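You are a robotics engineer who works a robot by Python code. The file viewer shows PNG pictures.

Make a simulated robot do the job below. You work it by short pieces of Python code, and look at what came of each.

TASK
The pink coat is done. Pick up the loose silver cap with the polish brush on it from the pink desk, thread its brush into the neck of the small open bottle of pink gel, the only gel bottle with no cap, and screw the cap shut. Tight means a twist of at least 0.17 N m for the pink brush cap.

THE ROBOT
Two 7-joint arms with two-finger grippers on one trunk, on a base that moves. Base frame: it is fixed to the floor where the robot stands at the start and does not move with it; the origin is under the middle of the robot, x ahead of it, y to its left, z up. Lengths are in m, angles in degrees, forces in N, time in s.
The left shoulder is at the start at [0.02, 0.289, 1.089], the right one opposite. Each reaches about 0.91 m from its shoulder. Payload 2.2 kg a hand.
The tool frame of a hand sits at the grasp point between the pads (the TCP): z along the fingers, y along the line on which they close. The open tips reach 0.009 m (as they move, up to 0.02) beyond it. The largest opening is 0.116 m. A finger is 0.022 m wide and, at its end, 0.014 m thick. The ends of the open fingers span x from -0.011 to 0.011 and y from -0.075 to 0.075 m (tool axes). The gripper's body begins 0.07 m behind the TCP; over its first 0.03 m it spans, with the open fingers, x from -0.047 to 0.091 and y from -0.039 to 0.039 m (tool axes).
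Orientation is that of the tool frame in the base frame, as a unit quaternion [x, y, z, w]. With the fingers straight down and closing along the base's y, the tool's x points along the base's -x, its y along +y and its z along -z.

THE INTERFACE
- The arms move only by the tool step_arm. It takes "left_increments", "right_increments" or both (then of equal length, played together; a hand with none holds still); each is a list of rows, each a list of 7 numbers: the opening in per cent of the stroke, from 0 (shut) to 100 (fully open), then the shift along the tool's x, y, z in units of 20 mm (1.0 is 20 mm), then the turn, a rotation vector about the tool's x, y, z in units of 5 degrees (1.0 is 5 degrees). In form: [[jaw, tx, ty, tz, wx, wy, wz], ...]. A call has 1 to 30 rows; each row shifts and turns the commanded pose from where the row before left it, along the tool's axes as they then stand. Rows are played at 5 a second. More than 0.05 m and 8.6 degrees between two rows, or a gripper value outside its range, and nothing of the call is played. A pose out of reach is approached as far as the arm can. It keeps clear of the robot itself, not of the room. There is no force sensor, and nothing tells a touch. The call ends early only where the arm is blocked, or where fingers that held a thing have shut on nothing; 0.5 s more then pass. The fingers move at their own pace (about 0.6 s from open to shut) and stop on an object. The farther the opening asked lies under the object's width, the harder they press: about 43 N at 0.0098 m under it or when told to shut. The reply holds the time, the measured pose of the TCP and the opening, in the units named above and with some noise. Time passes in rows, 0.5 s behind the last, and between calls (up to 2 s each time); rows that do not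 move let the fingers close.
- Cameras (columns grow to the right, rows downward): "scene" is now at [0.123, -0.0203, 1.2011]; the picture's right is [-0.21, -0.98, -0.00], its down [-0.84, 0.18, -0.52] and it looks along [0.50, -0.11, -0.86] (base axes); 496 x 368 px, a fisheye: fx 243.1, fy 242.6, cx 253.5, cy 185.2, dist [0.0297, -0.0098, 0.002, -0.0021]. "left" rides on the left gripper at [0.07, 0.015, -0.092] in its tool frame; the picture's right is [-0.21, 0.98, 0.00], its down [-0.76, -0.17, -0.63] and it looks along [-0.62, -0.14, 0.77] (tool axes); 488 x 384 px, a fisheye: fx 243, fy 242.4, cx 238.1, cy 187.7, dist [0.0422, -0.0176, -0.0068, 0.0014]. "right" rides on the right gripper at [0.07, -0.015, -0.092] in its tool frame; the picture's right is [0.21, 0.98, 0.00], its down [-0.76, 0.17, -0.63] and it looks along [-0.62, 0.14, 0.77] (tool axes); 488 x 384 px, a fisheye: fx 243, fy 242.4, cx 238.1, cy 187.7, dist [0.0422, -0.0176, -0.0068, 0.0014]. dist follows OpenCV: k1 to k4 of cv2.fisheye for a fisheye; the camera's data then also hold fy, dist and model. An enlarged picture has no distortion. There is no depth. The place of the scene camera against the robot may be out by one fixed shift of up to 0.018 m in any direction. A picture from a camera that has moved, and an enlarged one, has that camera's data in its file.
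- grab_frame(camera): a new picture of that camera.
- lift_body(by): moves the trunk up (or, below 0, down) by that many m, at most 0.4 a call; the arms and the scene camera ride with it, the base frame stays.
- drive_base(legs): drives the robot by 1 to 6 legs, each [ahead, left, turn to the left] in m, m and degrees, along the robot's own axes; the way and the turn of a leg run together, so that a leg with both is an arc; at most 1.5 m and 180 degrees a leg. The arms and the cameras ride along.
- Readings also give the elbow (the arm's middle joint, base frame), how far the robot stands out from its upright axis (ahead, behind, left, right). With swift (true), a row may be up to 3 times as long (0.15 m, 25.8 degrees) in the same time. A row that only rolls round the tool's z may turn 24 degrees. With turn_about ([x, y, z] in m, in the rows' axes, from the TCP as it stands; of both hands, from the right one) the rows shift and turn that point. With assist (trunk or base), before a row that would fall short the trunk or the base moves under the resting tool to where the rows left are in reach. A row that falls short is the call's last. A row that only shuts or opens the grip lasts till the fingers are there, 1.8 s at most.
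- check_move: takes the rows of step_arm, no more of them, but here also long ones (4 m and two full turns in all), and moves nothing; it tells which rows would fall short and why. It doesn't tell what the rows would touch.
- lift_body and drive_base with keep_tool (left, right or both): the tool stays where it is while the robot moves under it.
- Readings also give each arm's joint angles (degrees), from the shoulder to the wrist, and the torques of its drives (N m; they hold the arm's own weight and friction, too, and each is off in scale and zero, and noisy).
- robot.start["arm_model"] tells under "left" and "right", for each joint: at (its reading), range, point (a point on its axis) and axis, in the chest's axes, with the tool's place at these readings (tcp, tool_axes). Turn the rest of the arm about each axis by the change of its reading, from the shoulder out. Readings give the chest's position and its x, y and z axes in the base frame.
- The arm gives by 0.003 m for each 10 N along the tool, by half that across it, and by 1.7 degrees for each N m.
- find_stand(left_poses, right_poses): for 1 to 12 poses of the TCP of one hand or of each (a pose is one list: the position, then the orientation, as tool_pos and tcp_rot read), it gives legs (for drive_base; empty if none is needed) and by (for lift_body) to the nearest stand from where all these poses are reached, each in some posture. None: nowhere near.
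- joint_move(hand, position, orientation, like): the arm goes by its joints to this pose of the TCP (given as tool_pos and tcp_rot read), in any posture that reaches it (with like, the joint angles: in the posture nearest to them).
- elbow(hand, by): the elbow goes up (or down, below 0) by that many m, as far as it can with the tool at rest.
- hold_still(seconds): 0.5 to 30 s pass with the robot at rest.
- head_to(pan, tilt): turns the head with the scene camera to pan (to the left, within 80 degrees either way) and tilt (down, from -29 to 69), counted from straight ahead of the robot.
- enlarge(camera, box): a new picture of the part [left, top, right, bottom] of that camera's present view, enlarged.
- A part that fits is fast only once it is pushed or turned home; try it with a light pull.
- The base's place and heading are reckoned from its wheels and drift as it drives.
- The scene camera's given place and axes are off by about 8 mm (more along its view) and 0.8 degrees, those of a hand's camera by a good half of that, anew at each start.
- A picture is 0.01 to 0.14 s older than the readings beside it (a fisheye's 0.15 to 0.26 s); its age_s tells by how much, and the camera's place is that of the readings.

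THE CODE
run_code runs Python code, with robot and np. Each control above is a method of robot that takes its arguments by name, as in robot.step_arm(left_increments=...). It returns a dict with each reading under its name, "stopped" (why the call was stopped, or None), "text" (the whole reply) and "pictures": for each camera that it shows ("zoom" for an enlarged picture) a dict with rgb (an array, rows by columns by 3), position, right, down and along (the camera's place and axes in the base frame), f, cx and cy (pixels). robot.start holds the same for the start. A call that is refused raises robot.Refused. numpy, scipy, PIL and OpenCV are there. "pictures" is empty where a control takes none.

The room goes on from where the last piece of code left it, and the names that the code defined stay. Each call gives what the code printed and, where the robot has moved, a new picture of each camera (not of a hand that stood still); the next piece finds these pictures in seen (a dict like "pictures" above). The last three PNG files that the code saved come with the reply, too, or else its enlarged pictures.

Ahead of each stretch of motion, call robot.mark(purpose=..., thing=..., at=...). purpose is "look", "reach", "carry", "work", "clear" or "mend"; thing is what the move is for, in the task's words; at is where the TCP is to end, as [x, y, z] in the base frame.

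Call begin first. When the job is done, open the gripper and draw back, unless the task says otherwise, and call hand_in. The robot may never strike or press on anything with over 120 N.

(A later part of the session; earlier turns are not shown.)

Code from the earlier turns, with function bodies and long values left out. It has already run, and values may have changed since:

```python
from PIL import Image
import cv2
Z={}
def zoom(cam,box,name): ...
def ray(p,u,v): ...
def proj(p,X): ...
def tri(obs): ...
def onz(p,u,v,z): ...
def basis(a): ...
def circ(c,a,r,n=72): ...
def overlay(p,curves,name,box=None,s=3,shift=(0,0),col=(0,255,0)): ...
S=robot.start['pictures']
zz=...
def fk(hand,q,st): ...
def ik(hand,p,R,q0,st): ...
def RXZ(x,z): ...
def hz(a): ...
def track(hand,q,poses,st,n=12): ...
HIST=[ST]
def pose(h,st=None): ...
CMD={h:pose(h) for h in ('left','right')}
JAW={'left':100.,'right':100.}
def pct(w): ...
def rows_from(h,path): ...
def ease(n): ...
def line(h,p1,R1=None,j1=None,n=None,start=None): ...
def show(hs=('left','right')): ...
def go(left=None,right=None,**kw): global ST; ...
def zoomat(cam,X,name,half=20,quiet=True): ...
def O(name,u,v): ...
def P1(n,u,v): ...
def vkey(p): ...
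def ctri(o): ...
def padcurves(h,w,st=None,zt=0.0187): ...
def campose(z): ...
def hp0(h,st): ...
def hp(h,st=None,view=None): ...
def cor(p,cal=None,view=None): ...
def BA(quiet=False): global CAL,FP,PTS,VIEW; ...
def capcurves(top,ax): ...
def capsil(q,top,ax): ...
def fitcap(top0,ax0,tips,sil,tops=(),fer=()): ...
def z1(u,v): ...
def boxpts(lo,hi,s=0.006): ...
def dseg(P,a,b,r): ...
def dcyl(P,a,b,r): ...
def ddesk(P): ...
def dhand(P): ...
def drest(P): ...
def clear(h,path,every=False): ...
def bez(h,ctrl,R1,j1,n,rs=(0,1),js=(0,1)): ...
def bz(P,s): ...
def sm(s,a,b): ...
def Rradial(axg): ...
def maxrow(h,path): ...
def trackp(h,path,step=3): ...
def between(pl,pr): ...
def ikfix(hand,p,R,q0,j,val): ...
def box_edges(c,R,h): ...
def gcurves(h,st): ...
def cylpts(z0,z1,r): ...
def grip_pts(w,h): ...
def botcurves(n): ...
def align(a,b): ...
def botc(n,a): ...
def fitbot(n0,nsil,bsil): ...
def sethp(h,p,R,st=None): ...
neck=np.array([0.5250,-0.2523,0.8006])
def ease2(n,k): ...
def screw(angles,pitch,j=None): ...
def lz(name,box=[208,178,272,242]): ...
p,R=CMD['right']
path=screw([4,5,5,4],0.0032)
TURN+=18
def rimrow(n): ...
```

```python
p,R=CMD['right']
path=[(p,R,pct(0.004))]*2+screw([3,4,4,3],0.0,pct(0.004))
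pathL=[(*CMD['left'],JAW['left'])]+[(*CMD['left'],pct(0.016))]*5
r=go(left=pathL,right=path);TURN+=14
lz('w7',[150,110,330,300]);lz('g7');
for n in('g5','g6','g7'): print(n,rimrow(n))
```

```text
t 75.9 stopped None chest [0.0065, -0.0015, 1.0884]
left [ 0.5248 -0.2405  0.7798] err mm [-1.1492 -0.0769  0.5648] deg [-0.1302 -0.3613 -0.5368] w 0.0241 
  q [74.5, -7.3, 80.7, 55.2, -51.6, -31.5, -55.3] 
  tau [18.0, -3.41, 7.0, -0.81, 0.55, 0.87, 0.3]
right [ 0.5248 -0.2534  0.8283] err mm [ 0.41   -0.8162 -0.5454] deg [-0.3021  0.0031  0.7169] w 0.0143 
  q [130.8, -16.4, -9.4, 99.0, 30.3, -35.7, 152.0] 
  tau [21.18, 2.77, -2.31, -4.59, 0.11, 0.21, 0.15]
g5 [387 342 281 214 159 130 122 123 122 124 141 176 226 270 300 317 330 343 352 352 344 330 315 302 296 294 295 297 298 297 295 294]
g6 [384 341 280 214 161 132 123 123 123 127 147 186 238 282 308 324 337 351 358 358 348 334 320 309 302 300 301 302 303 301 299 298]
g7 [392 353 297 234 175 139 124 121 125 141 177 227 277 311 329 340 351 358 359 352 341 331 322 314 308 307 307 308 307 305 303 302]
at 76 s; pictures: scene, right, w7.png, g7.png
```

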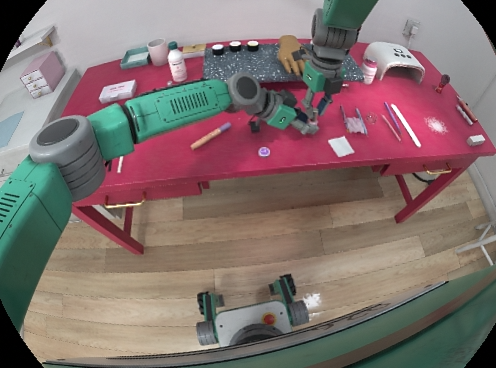

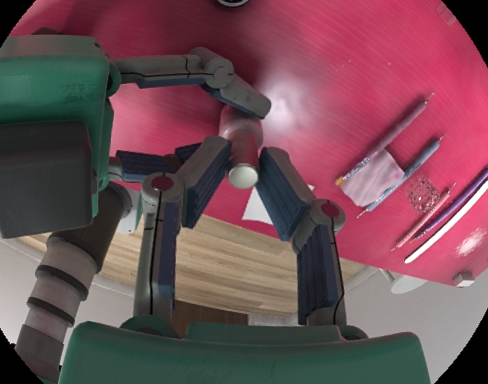

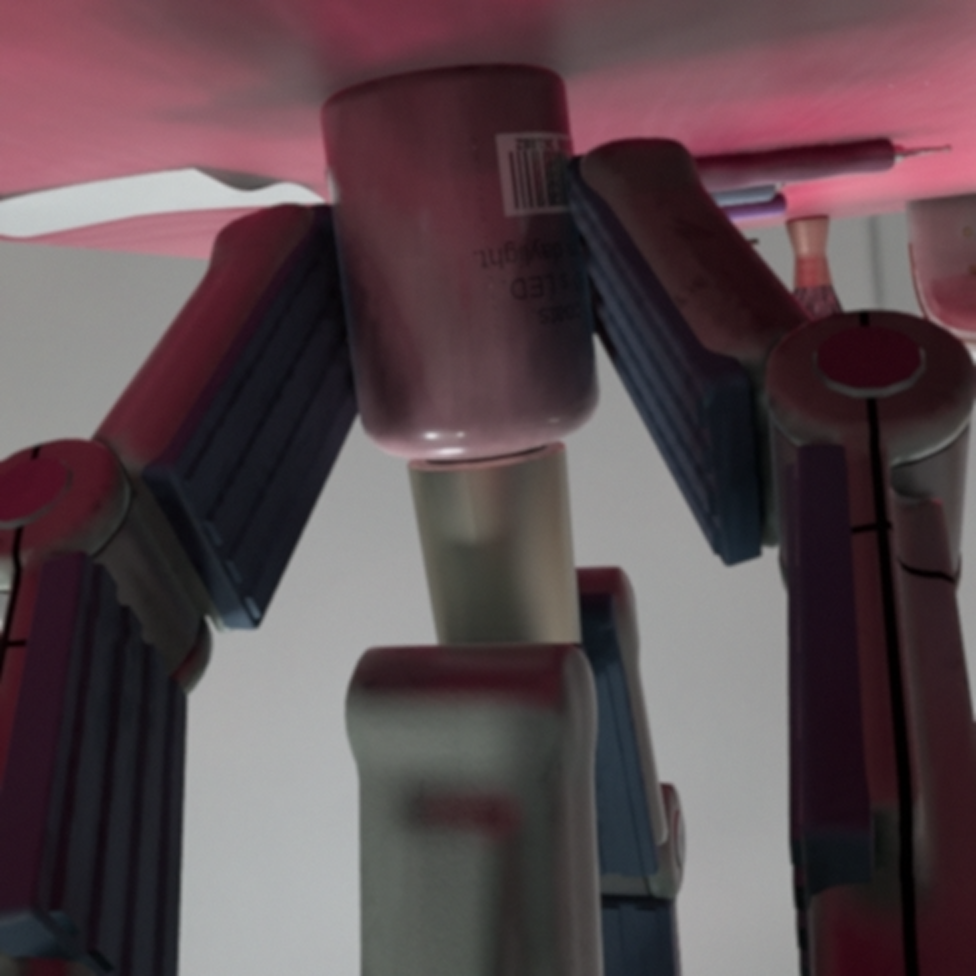

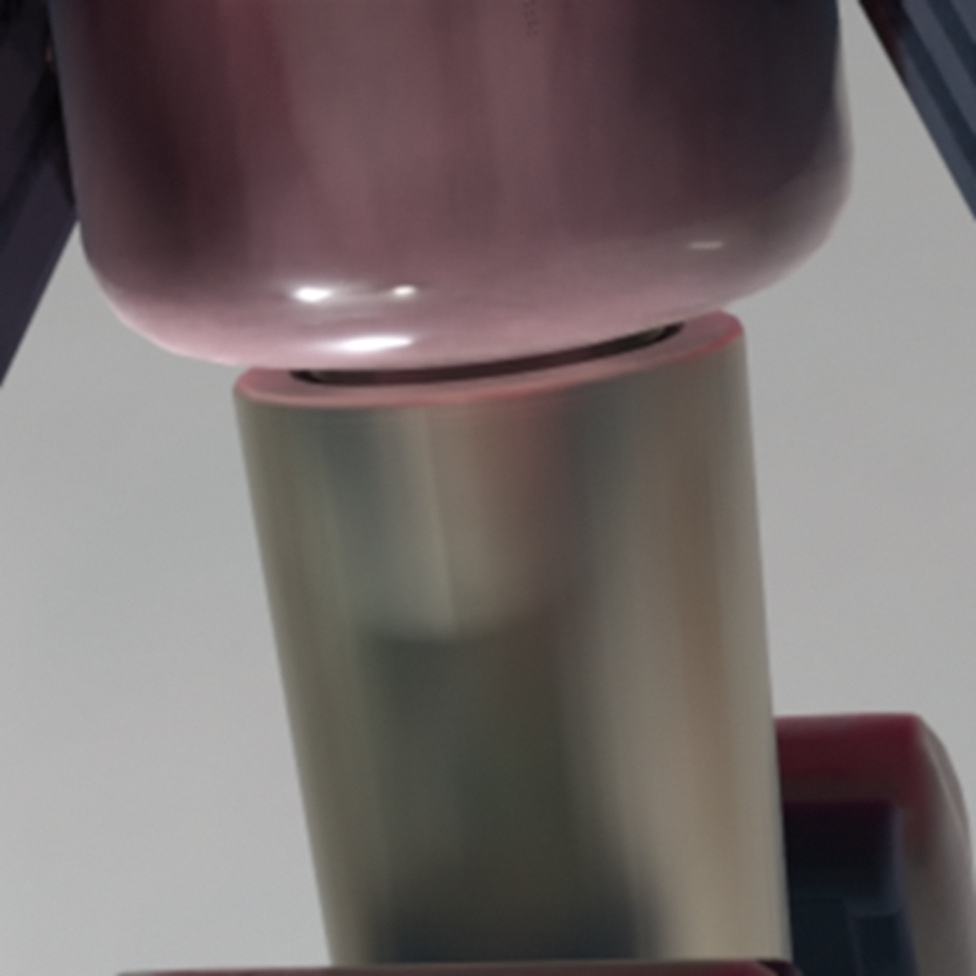

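```python
path=screw([3,4,4,3],0.0)
c=robot.check_move(right_increments=rows_from('right',path))['text'];print(c)
if c.startswith('every'):
    r=go(right=path);show(['left']);TURN+=14
    lz('w8',[150,110,330,300]);lz('g8');
    for n in('g6','g7','g8'): print(n,rimrow(n))
```

```text
every row is in reach
t 76.9 stopped None chest [0.0066, -0.0017, 1.0884]
right [ 0.525  -0.2539  0.8285] err mm [ 0.61   -1.3162 -0.3454] deg [-0.0803 -0.0371  1.299 ] w 0.0143 
  q [130.3, -18.7, -11.9, 98.9, 35.3, -37.2, 161.7] 
  tau [20.08, 2.46, -2.42, -4.03, 0.36, -0.34, 0.34]
t 76.9 stopped None chest [0.0066, -0.0017, 1.0884]
left [ 0.5245 -0.2407  0.7799] err mm [-1.4492 -0.2769  0.6648] deg [-0.3202 -0.3317 -0.8219] w 0.0241 
  q [74.4, -7.3, 80.9, 55.1, -51.5, -31.9, -55.8] 
  tau [17.4, -2.62, 7.55, -1.33, 0.69, 1.1, 0.33]
g6 [384 341 280 214 161 132 123 123 123 127 147 186 238 282 308 324 337 351 358 358 348 334 320 309 302 300 301 302 303 301 299 298]
g7 [392 353 297 234 175 139 124 121 125 141 177 227 277 311 329 340 351 358 359 352 341 331 322 314 308 307 307 308 307 305 303 302]
g8 [406 377 335 279 216 165 135 128 138 169 221 278 322 346 354 357 359 357 349 339 327 317 311 308 306 306 306 306 306 304 303 303]
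at 77 s; pictures: scene, right, w8.png, g8.png
```

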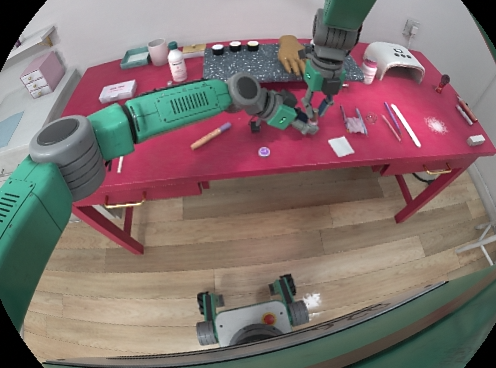

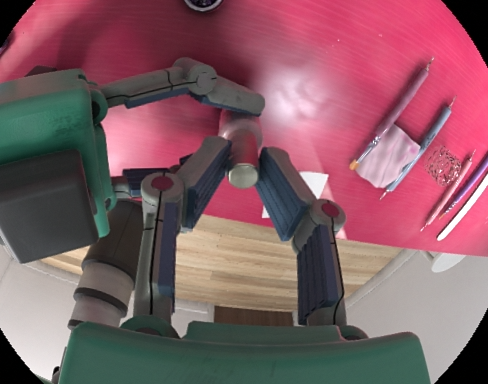

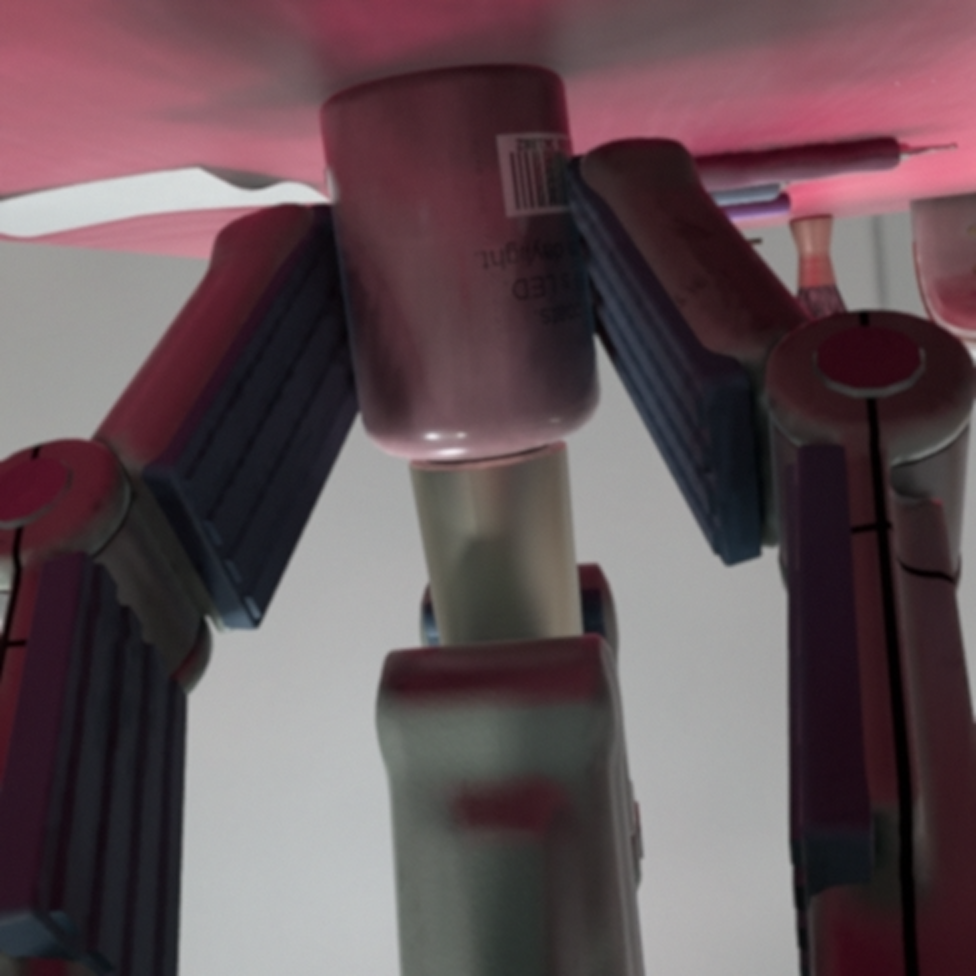

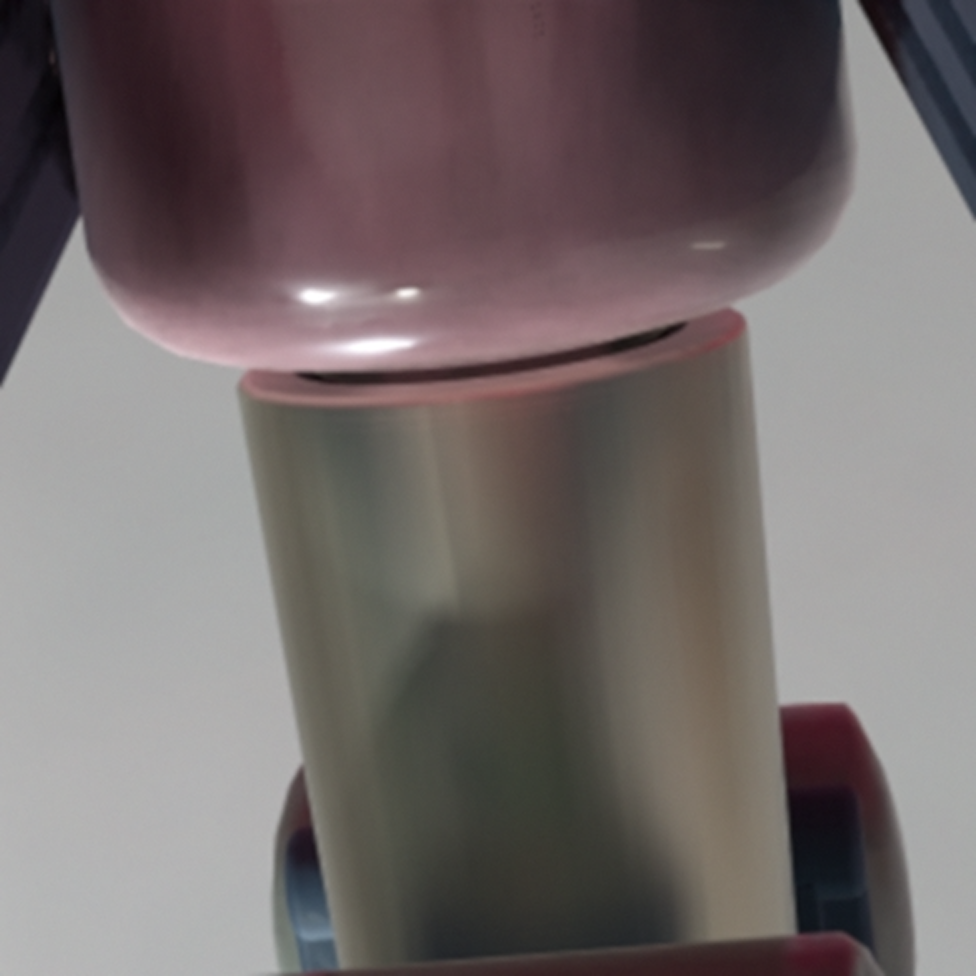

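```python
p,R=CMD['right'];ctop=np.array([0.5246,-0.2527,0.8234])
JAW['right']=pct(0.024)
goal=p+np.array([-0.02,-0.05,0.10])
path=[(p,R,pct(0.024))]+bez('right',[p+zz*0.045,p+zz*0.07,goal],R,pct(0.06),9,js=(0.45,1))
clear('right',path);between([(*pose('left'),pct(0.026))]*10,path)
c=robot.check_move(right_increments=rows_from('right',path))['text'];print(c)
if c.startswith('every'):
    robot.mark(purpose='clear',thing='silver cap on the pink gel bottle',at=list(map(float,goal)))
    r=go(right=path);show(['left'])
    lz('w9',[150,110,330,300]);lz('g9');zoomat('scene',neck,'s25',half=24)
    for n in('g7','g8','g9'): print(n,rimrow(n))
```

```text
{'desk': (59.9, 0), 'hand': (66.2, 0), 'rest': (102.9, 0), 'pot': (72.3, 0), 'bottle': (11.3, 0), 'lid': (116.0, 0), 'pen': (182.7, 0), 'cap': (3.0, 0)}
hand to hand mm [ 8.  8.  8. 19. 26. 31. 42. 56. 68. 73.]
every row is in reach
t 80.3 stopped None chest [0.0065, -0.0018, 1.089]
right [ 0.5046 -0.3028  0.9273] err mm [ 0.21   -0.2162 -1.5454] deg [-0.1941 -0.0347  0.2686] w 0.059 
  q [143.3, -13.5, -13.8, 103.8, 26.6, -44.4, 162.6] 
  tau [19.55, 0.78, -2.29, -6.07, 0.0, -0.07, 0.0]
t 80.3 stopped None chest [0.0065, -0.0018, 1.089]
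left [ 0.5251 -0.2405  0.78  ] err mm [-0.8492 -0.0769  0.7648] deg [-0.2961 -0.0967 -0.0298] w 0.0241 
  q [74.6, -7.2, 80.5, 55.4, -51.7, -31.1, -54.8] 
  tau [17.1, -3.82, 5.96, -0.65, 0.35, 0.53, 0.07]
g7 [392 353 297 234 175 139 124 121 125 141 177 227 277 311 329 340 351 358 359 352 341 331 322 314 308 307 307 308 307 305 303 302]
g8 [406 377 335 279 216 165 135 128 138 169 221 278 322 346 354 357 359 357 349 339 327 317 311 308 306 306 306 306 306 304 303 303]
g9 [454 441 416 372 312 246 187 148 134 143 170 219 278 325 349 358 360 361 359 357 351 342 332 323 319 317 318 319 320 320 318 316]
at 80 s; pictures: scene, right, w9.png, g9.png, s25.png
```

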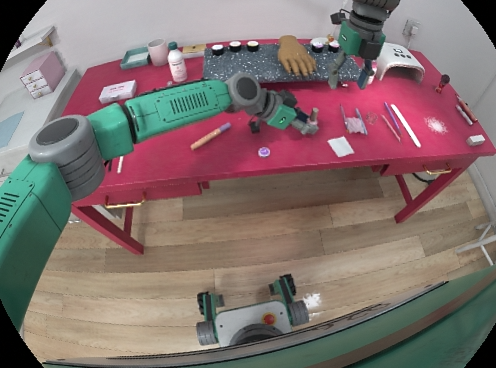

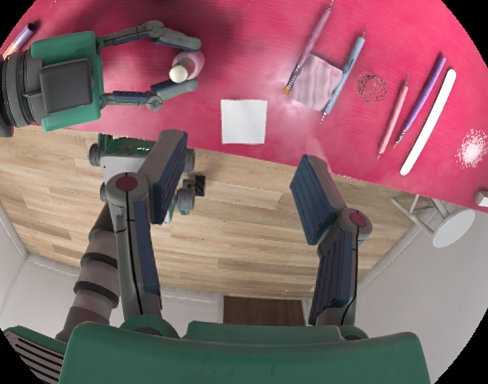

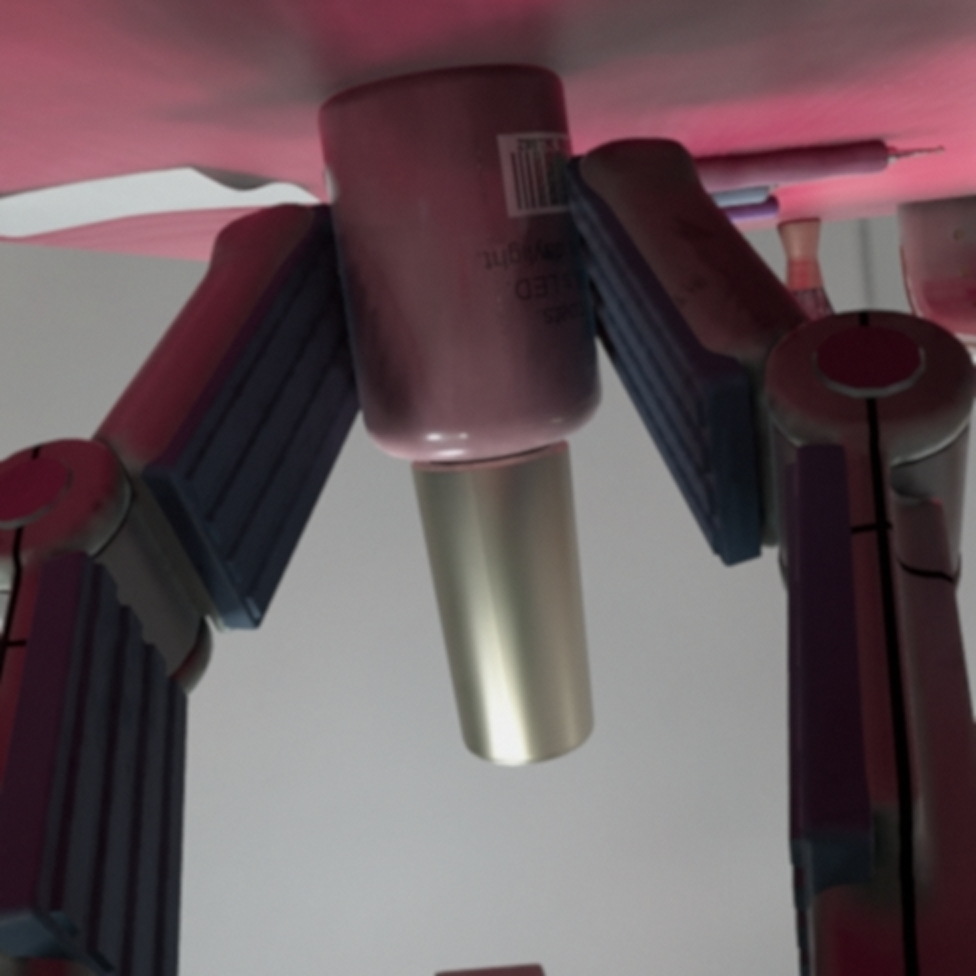

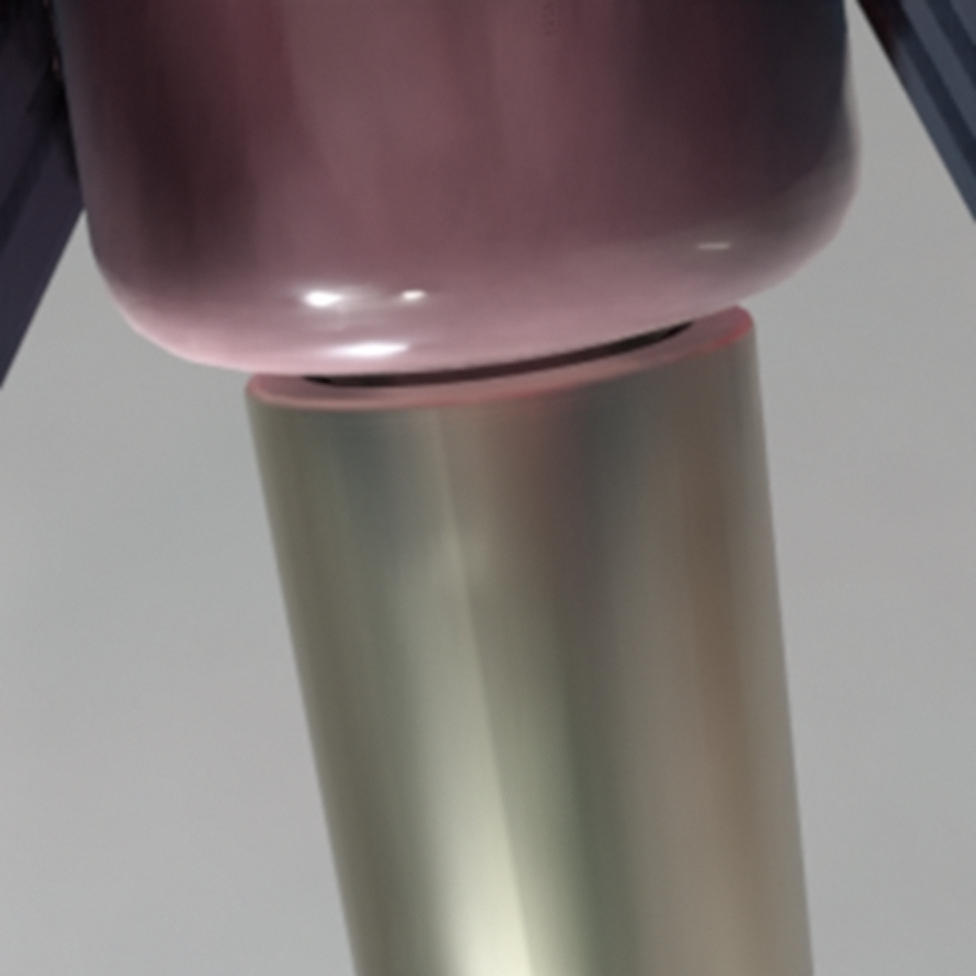

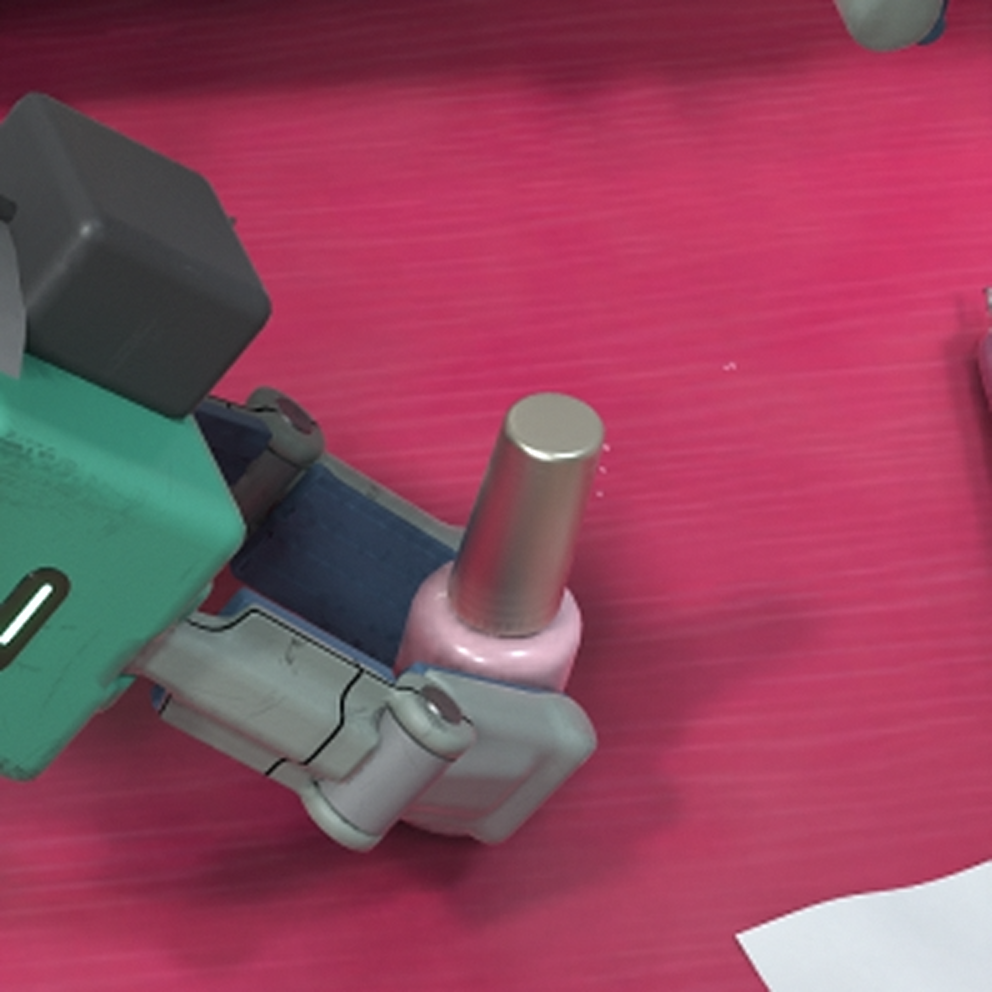

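```python
CMD['left']=pose('left');p,R=CMD['left']
rel=[(p,R,pct(0.027)),(p,R,pct(0.046))];JAW['left']=pct(0.046)
goal=p+np.array([-0.03,0.10,0.10])
path=rel+bez('left',[p-R[:,2]*0.07,goal],R,pct(0.065),9,js=(0.3,1))
clear('left',path)
c=robot.check_move(left_increments=rows_from('left',path))['text'];print(c)
if c.startswith('every'):
    robot.mark(purpose='clear',thing='bottle of pink gel',at=list(map(float,goal)))
    r=go(left=path)
    zoomat('scene',neck-zz*0.01,'s26',half=45);zoomat('left',neck-zz*0.01,'l26',half=50)
    a=S['scene']['rgb'][20:200,20:496];b=robot.grab_frame(camera='scene')['pictures']['scene']['rgb'][20:200,20:496]
    Image.fromarray(cv2.resize(np.vstack([a,b]),None,fx=2.6,fy=2.6,interpolation=cv2.INTER_CUBIC)).save('cmp.png')
```

```text
{'desk': (6.6, 0), 'hand': (65.3, 2), 'rest': (103.0, 1), 'pot': (25.3, 1), 'bottle': (-1.1, 0), 'lid': (38.8, 0), 'pen': (35.5, 4), 'cap': (7.3, 0)}
every row is in reach
t 83.4 stopped None chest [0.0049, -0.0003, 1.0885]
left [ 0.4942 -0.1421  0.8803] err mm [-0.9 -1.6  0.3] deg [ 0.2128 -0.2969 -0.2166] w 0.0628 
  q [90.6, 12.3, 75.1, 87.7, -53.7, -24.7, -38.7] 
  tau [16.71, -0.37, 8.56, -1.93, 0.41, 1.04, 0.09]
at 83 s; pictures: scene, left, s26.png, l26.png, cmp.png
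```

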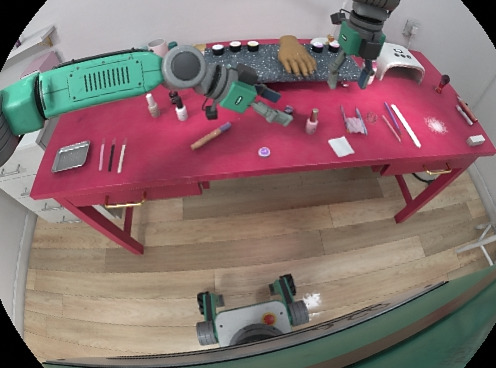

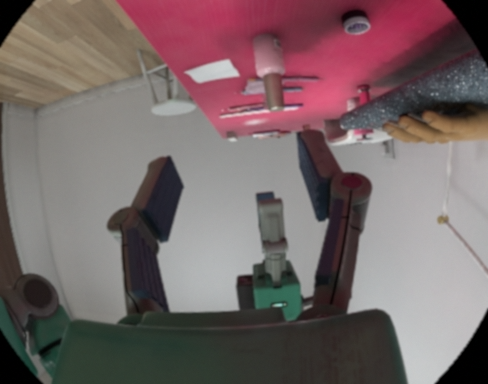

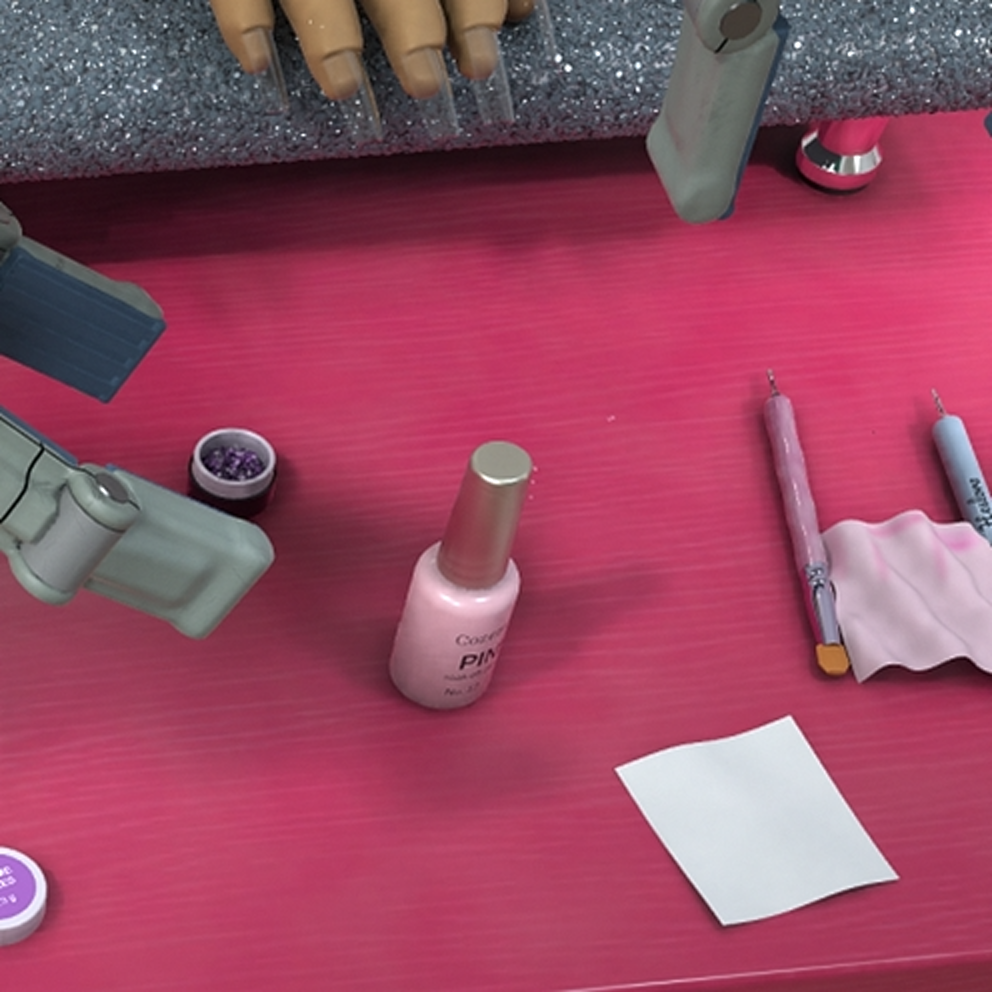

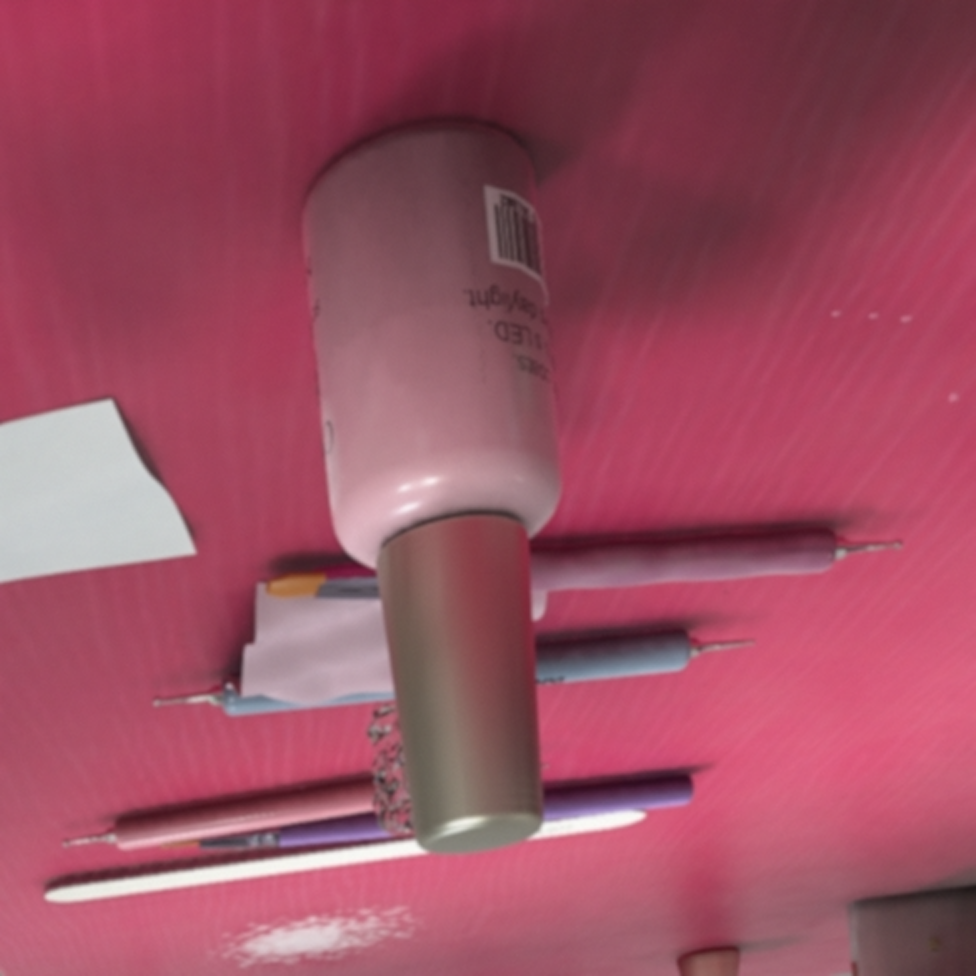

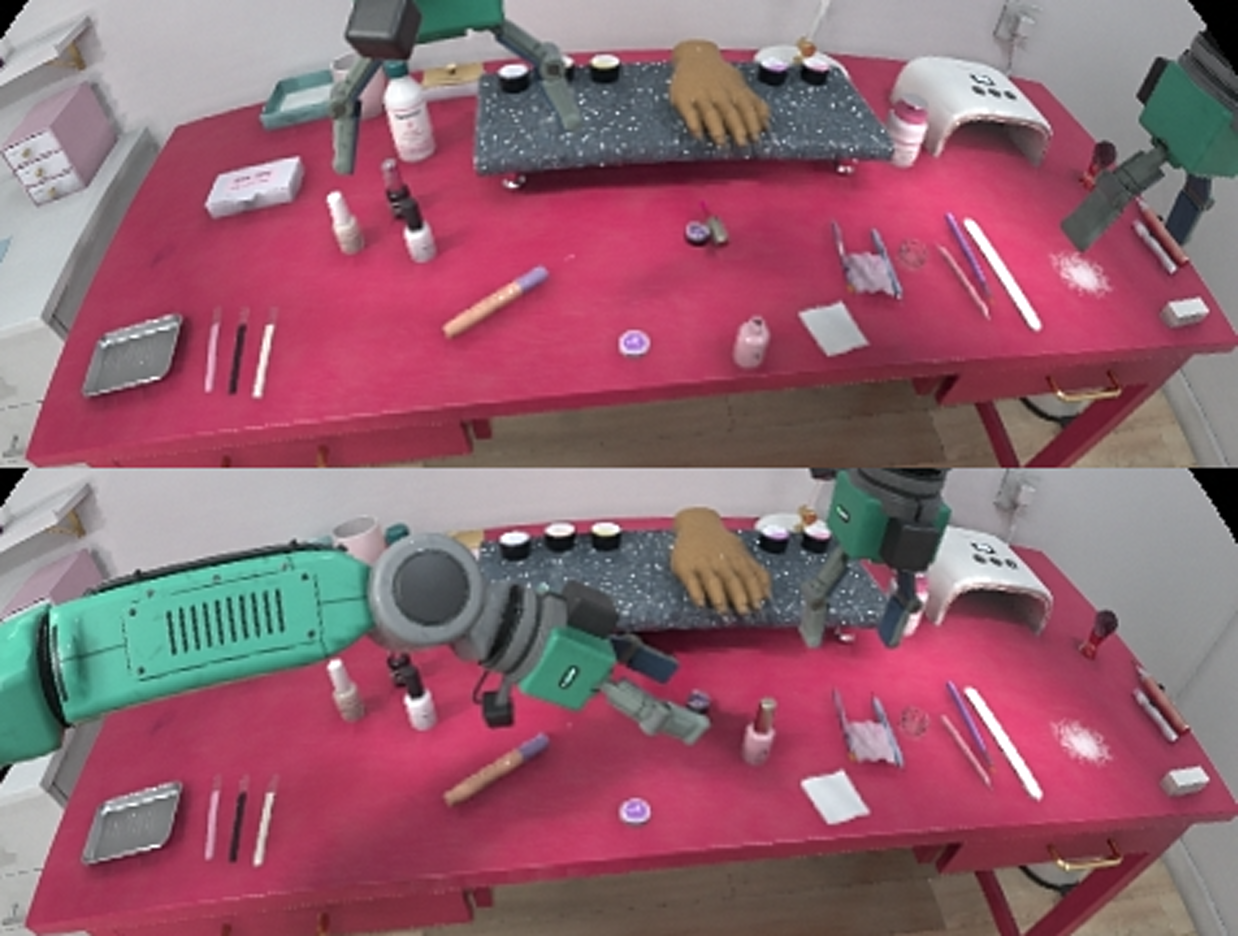

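Request:
hand_in()

```text
Handed in.
```

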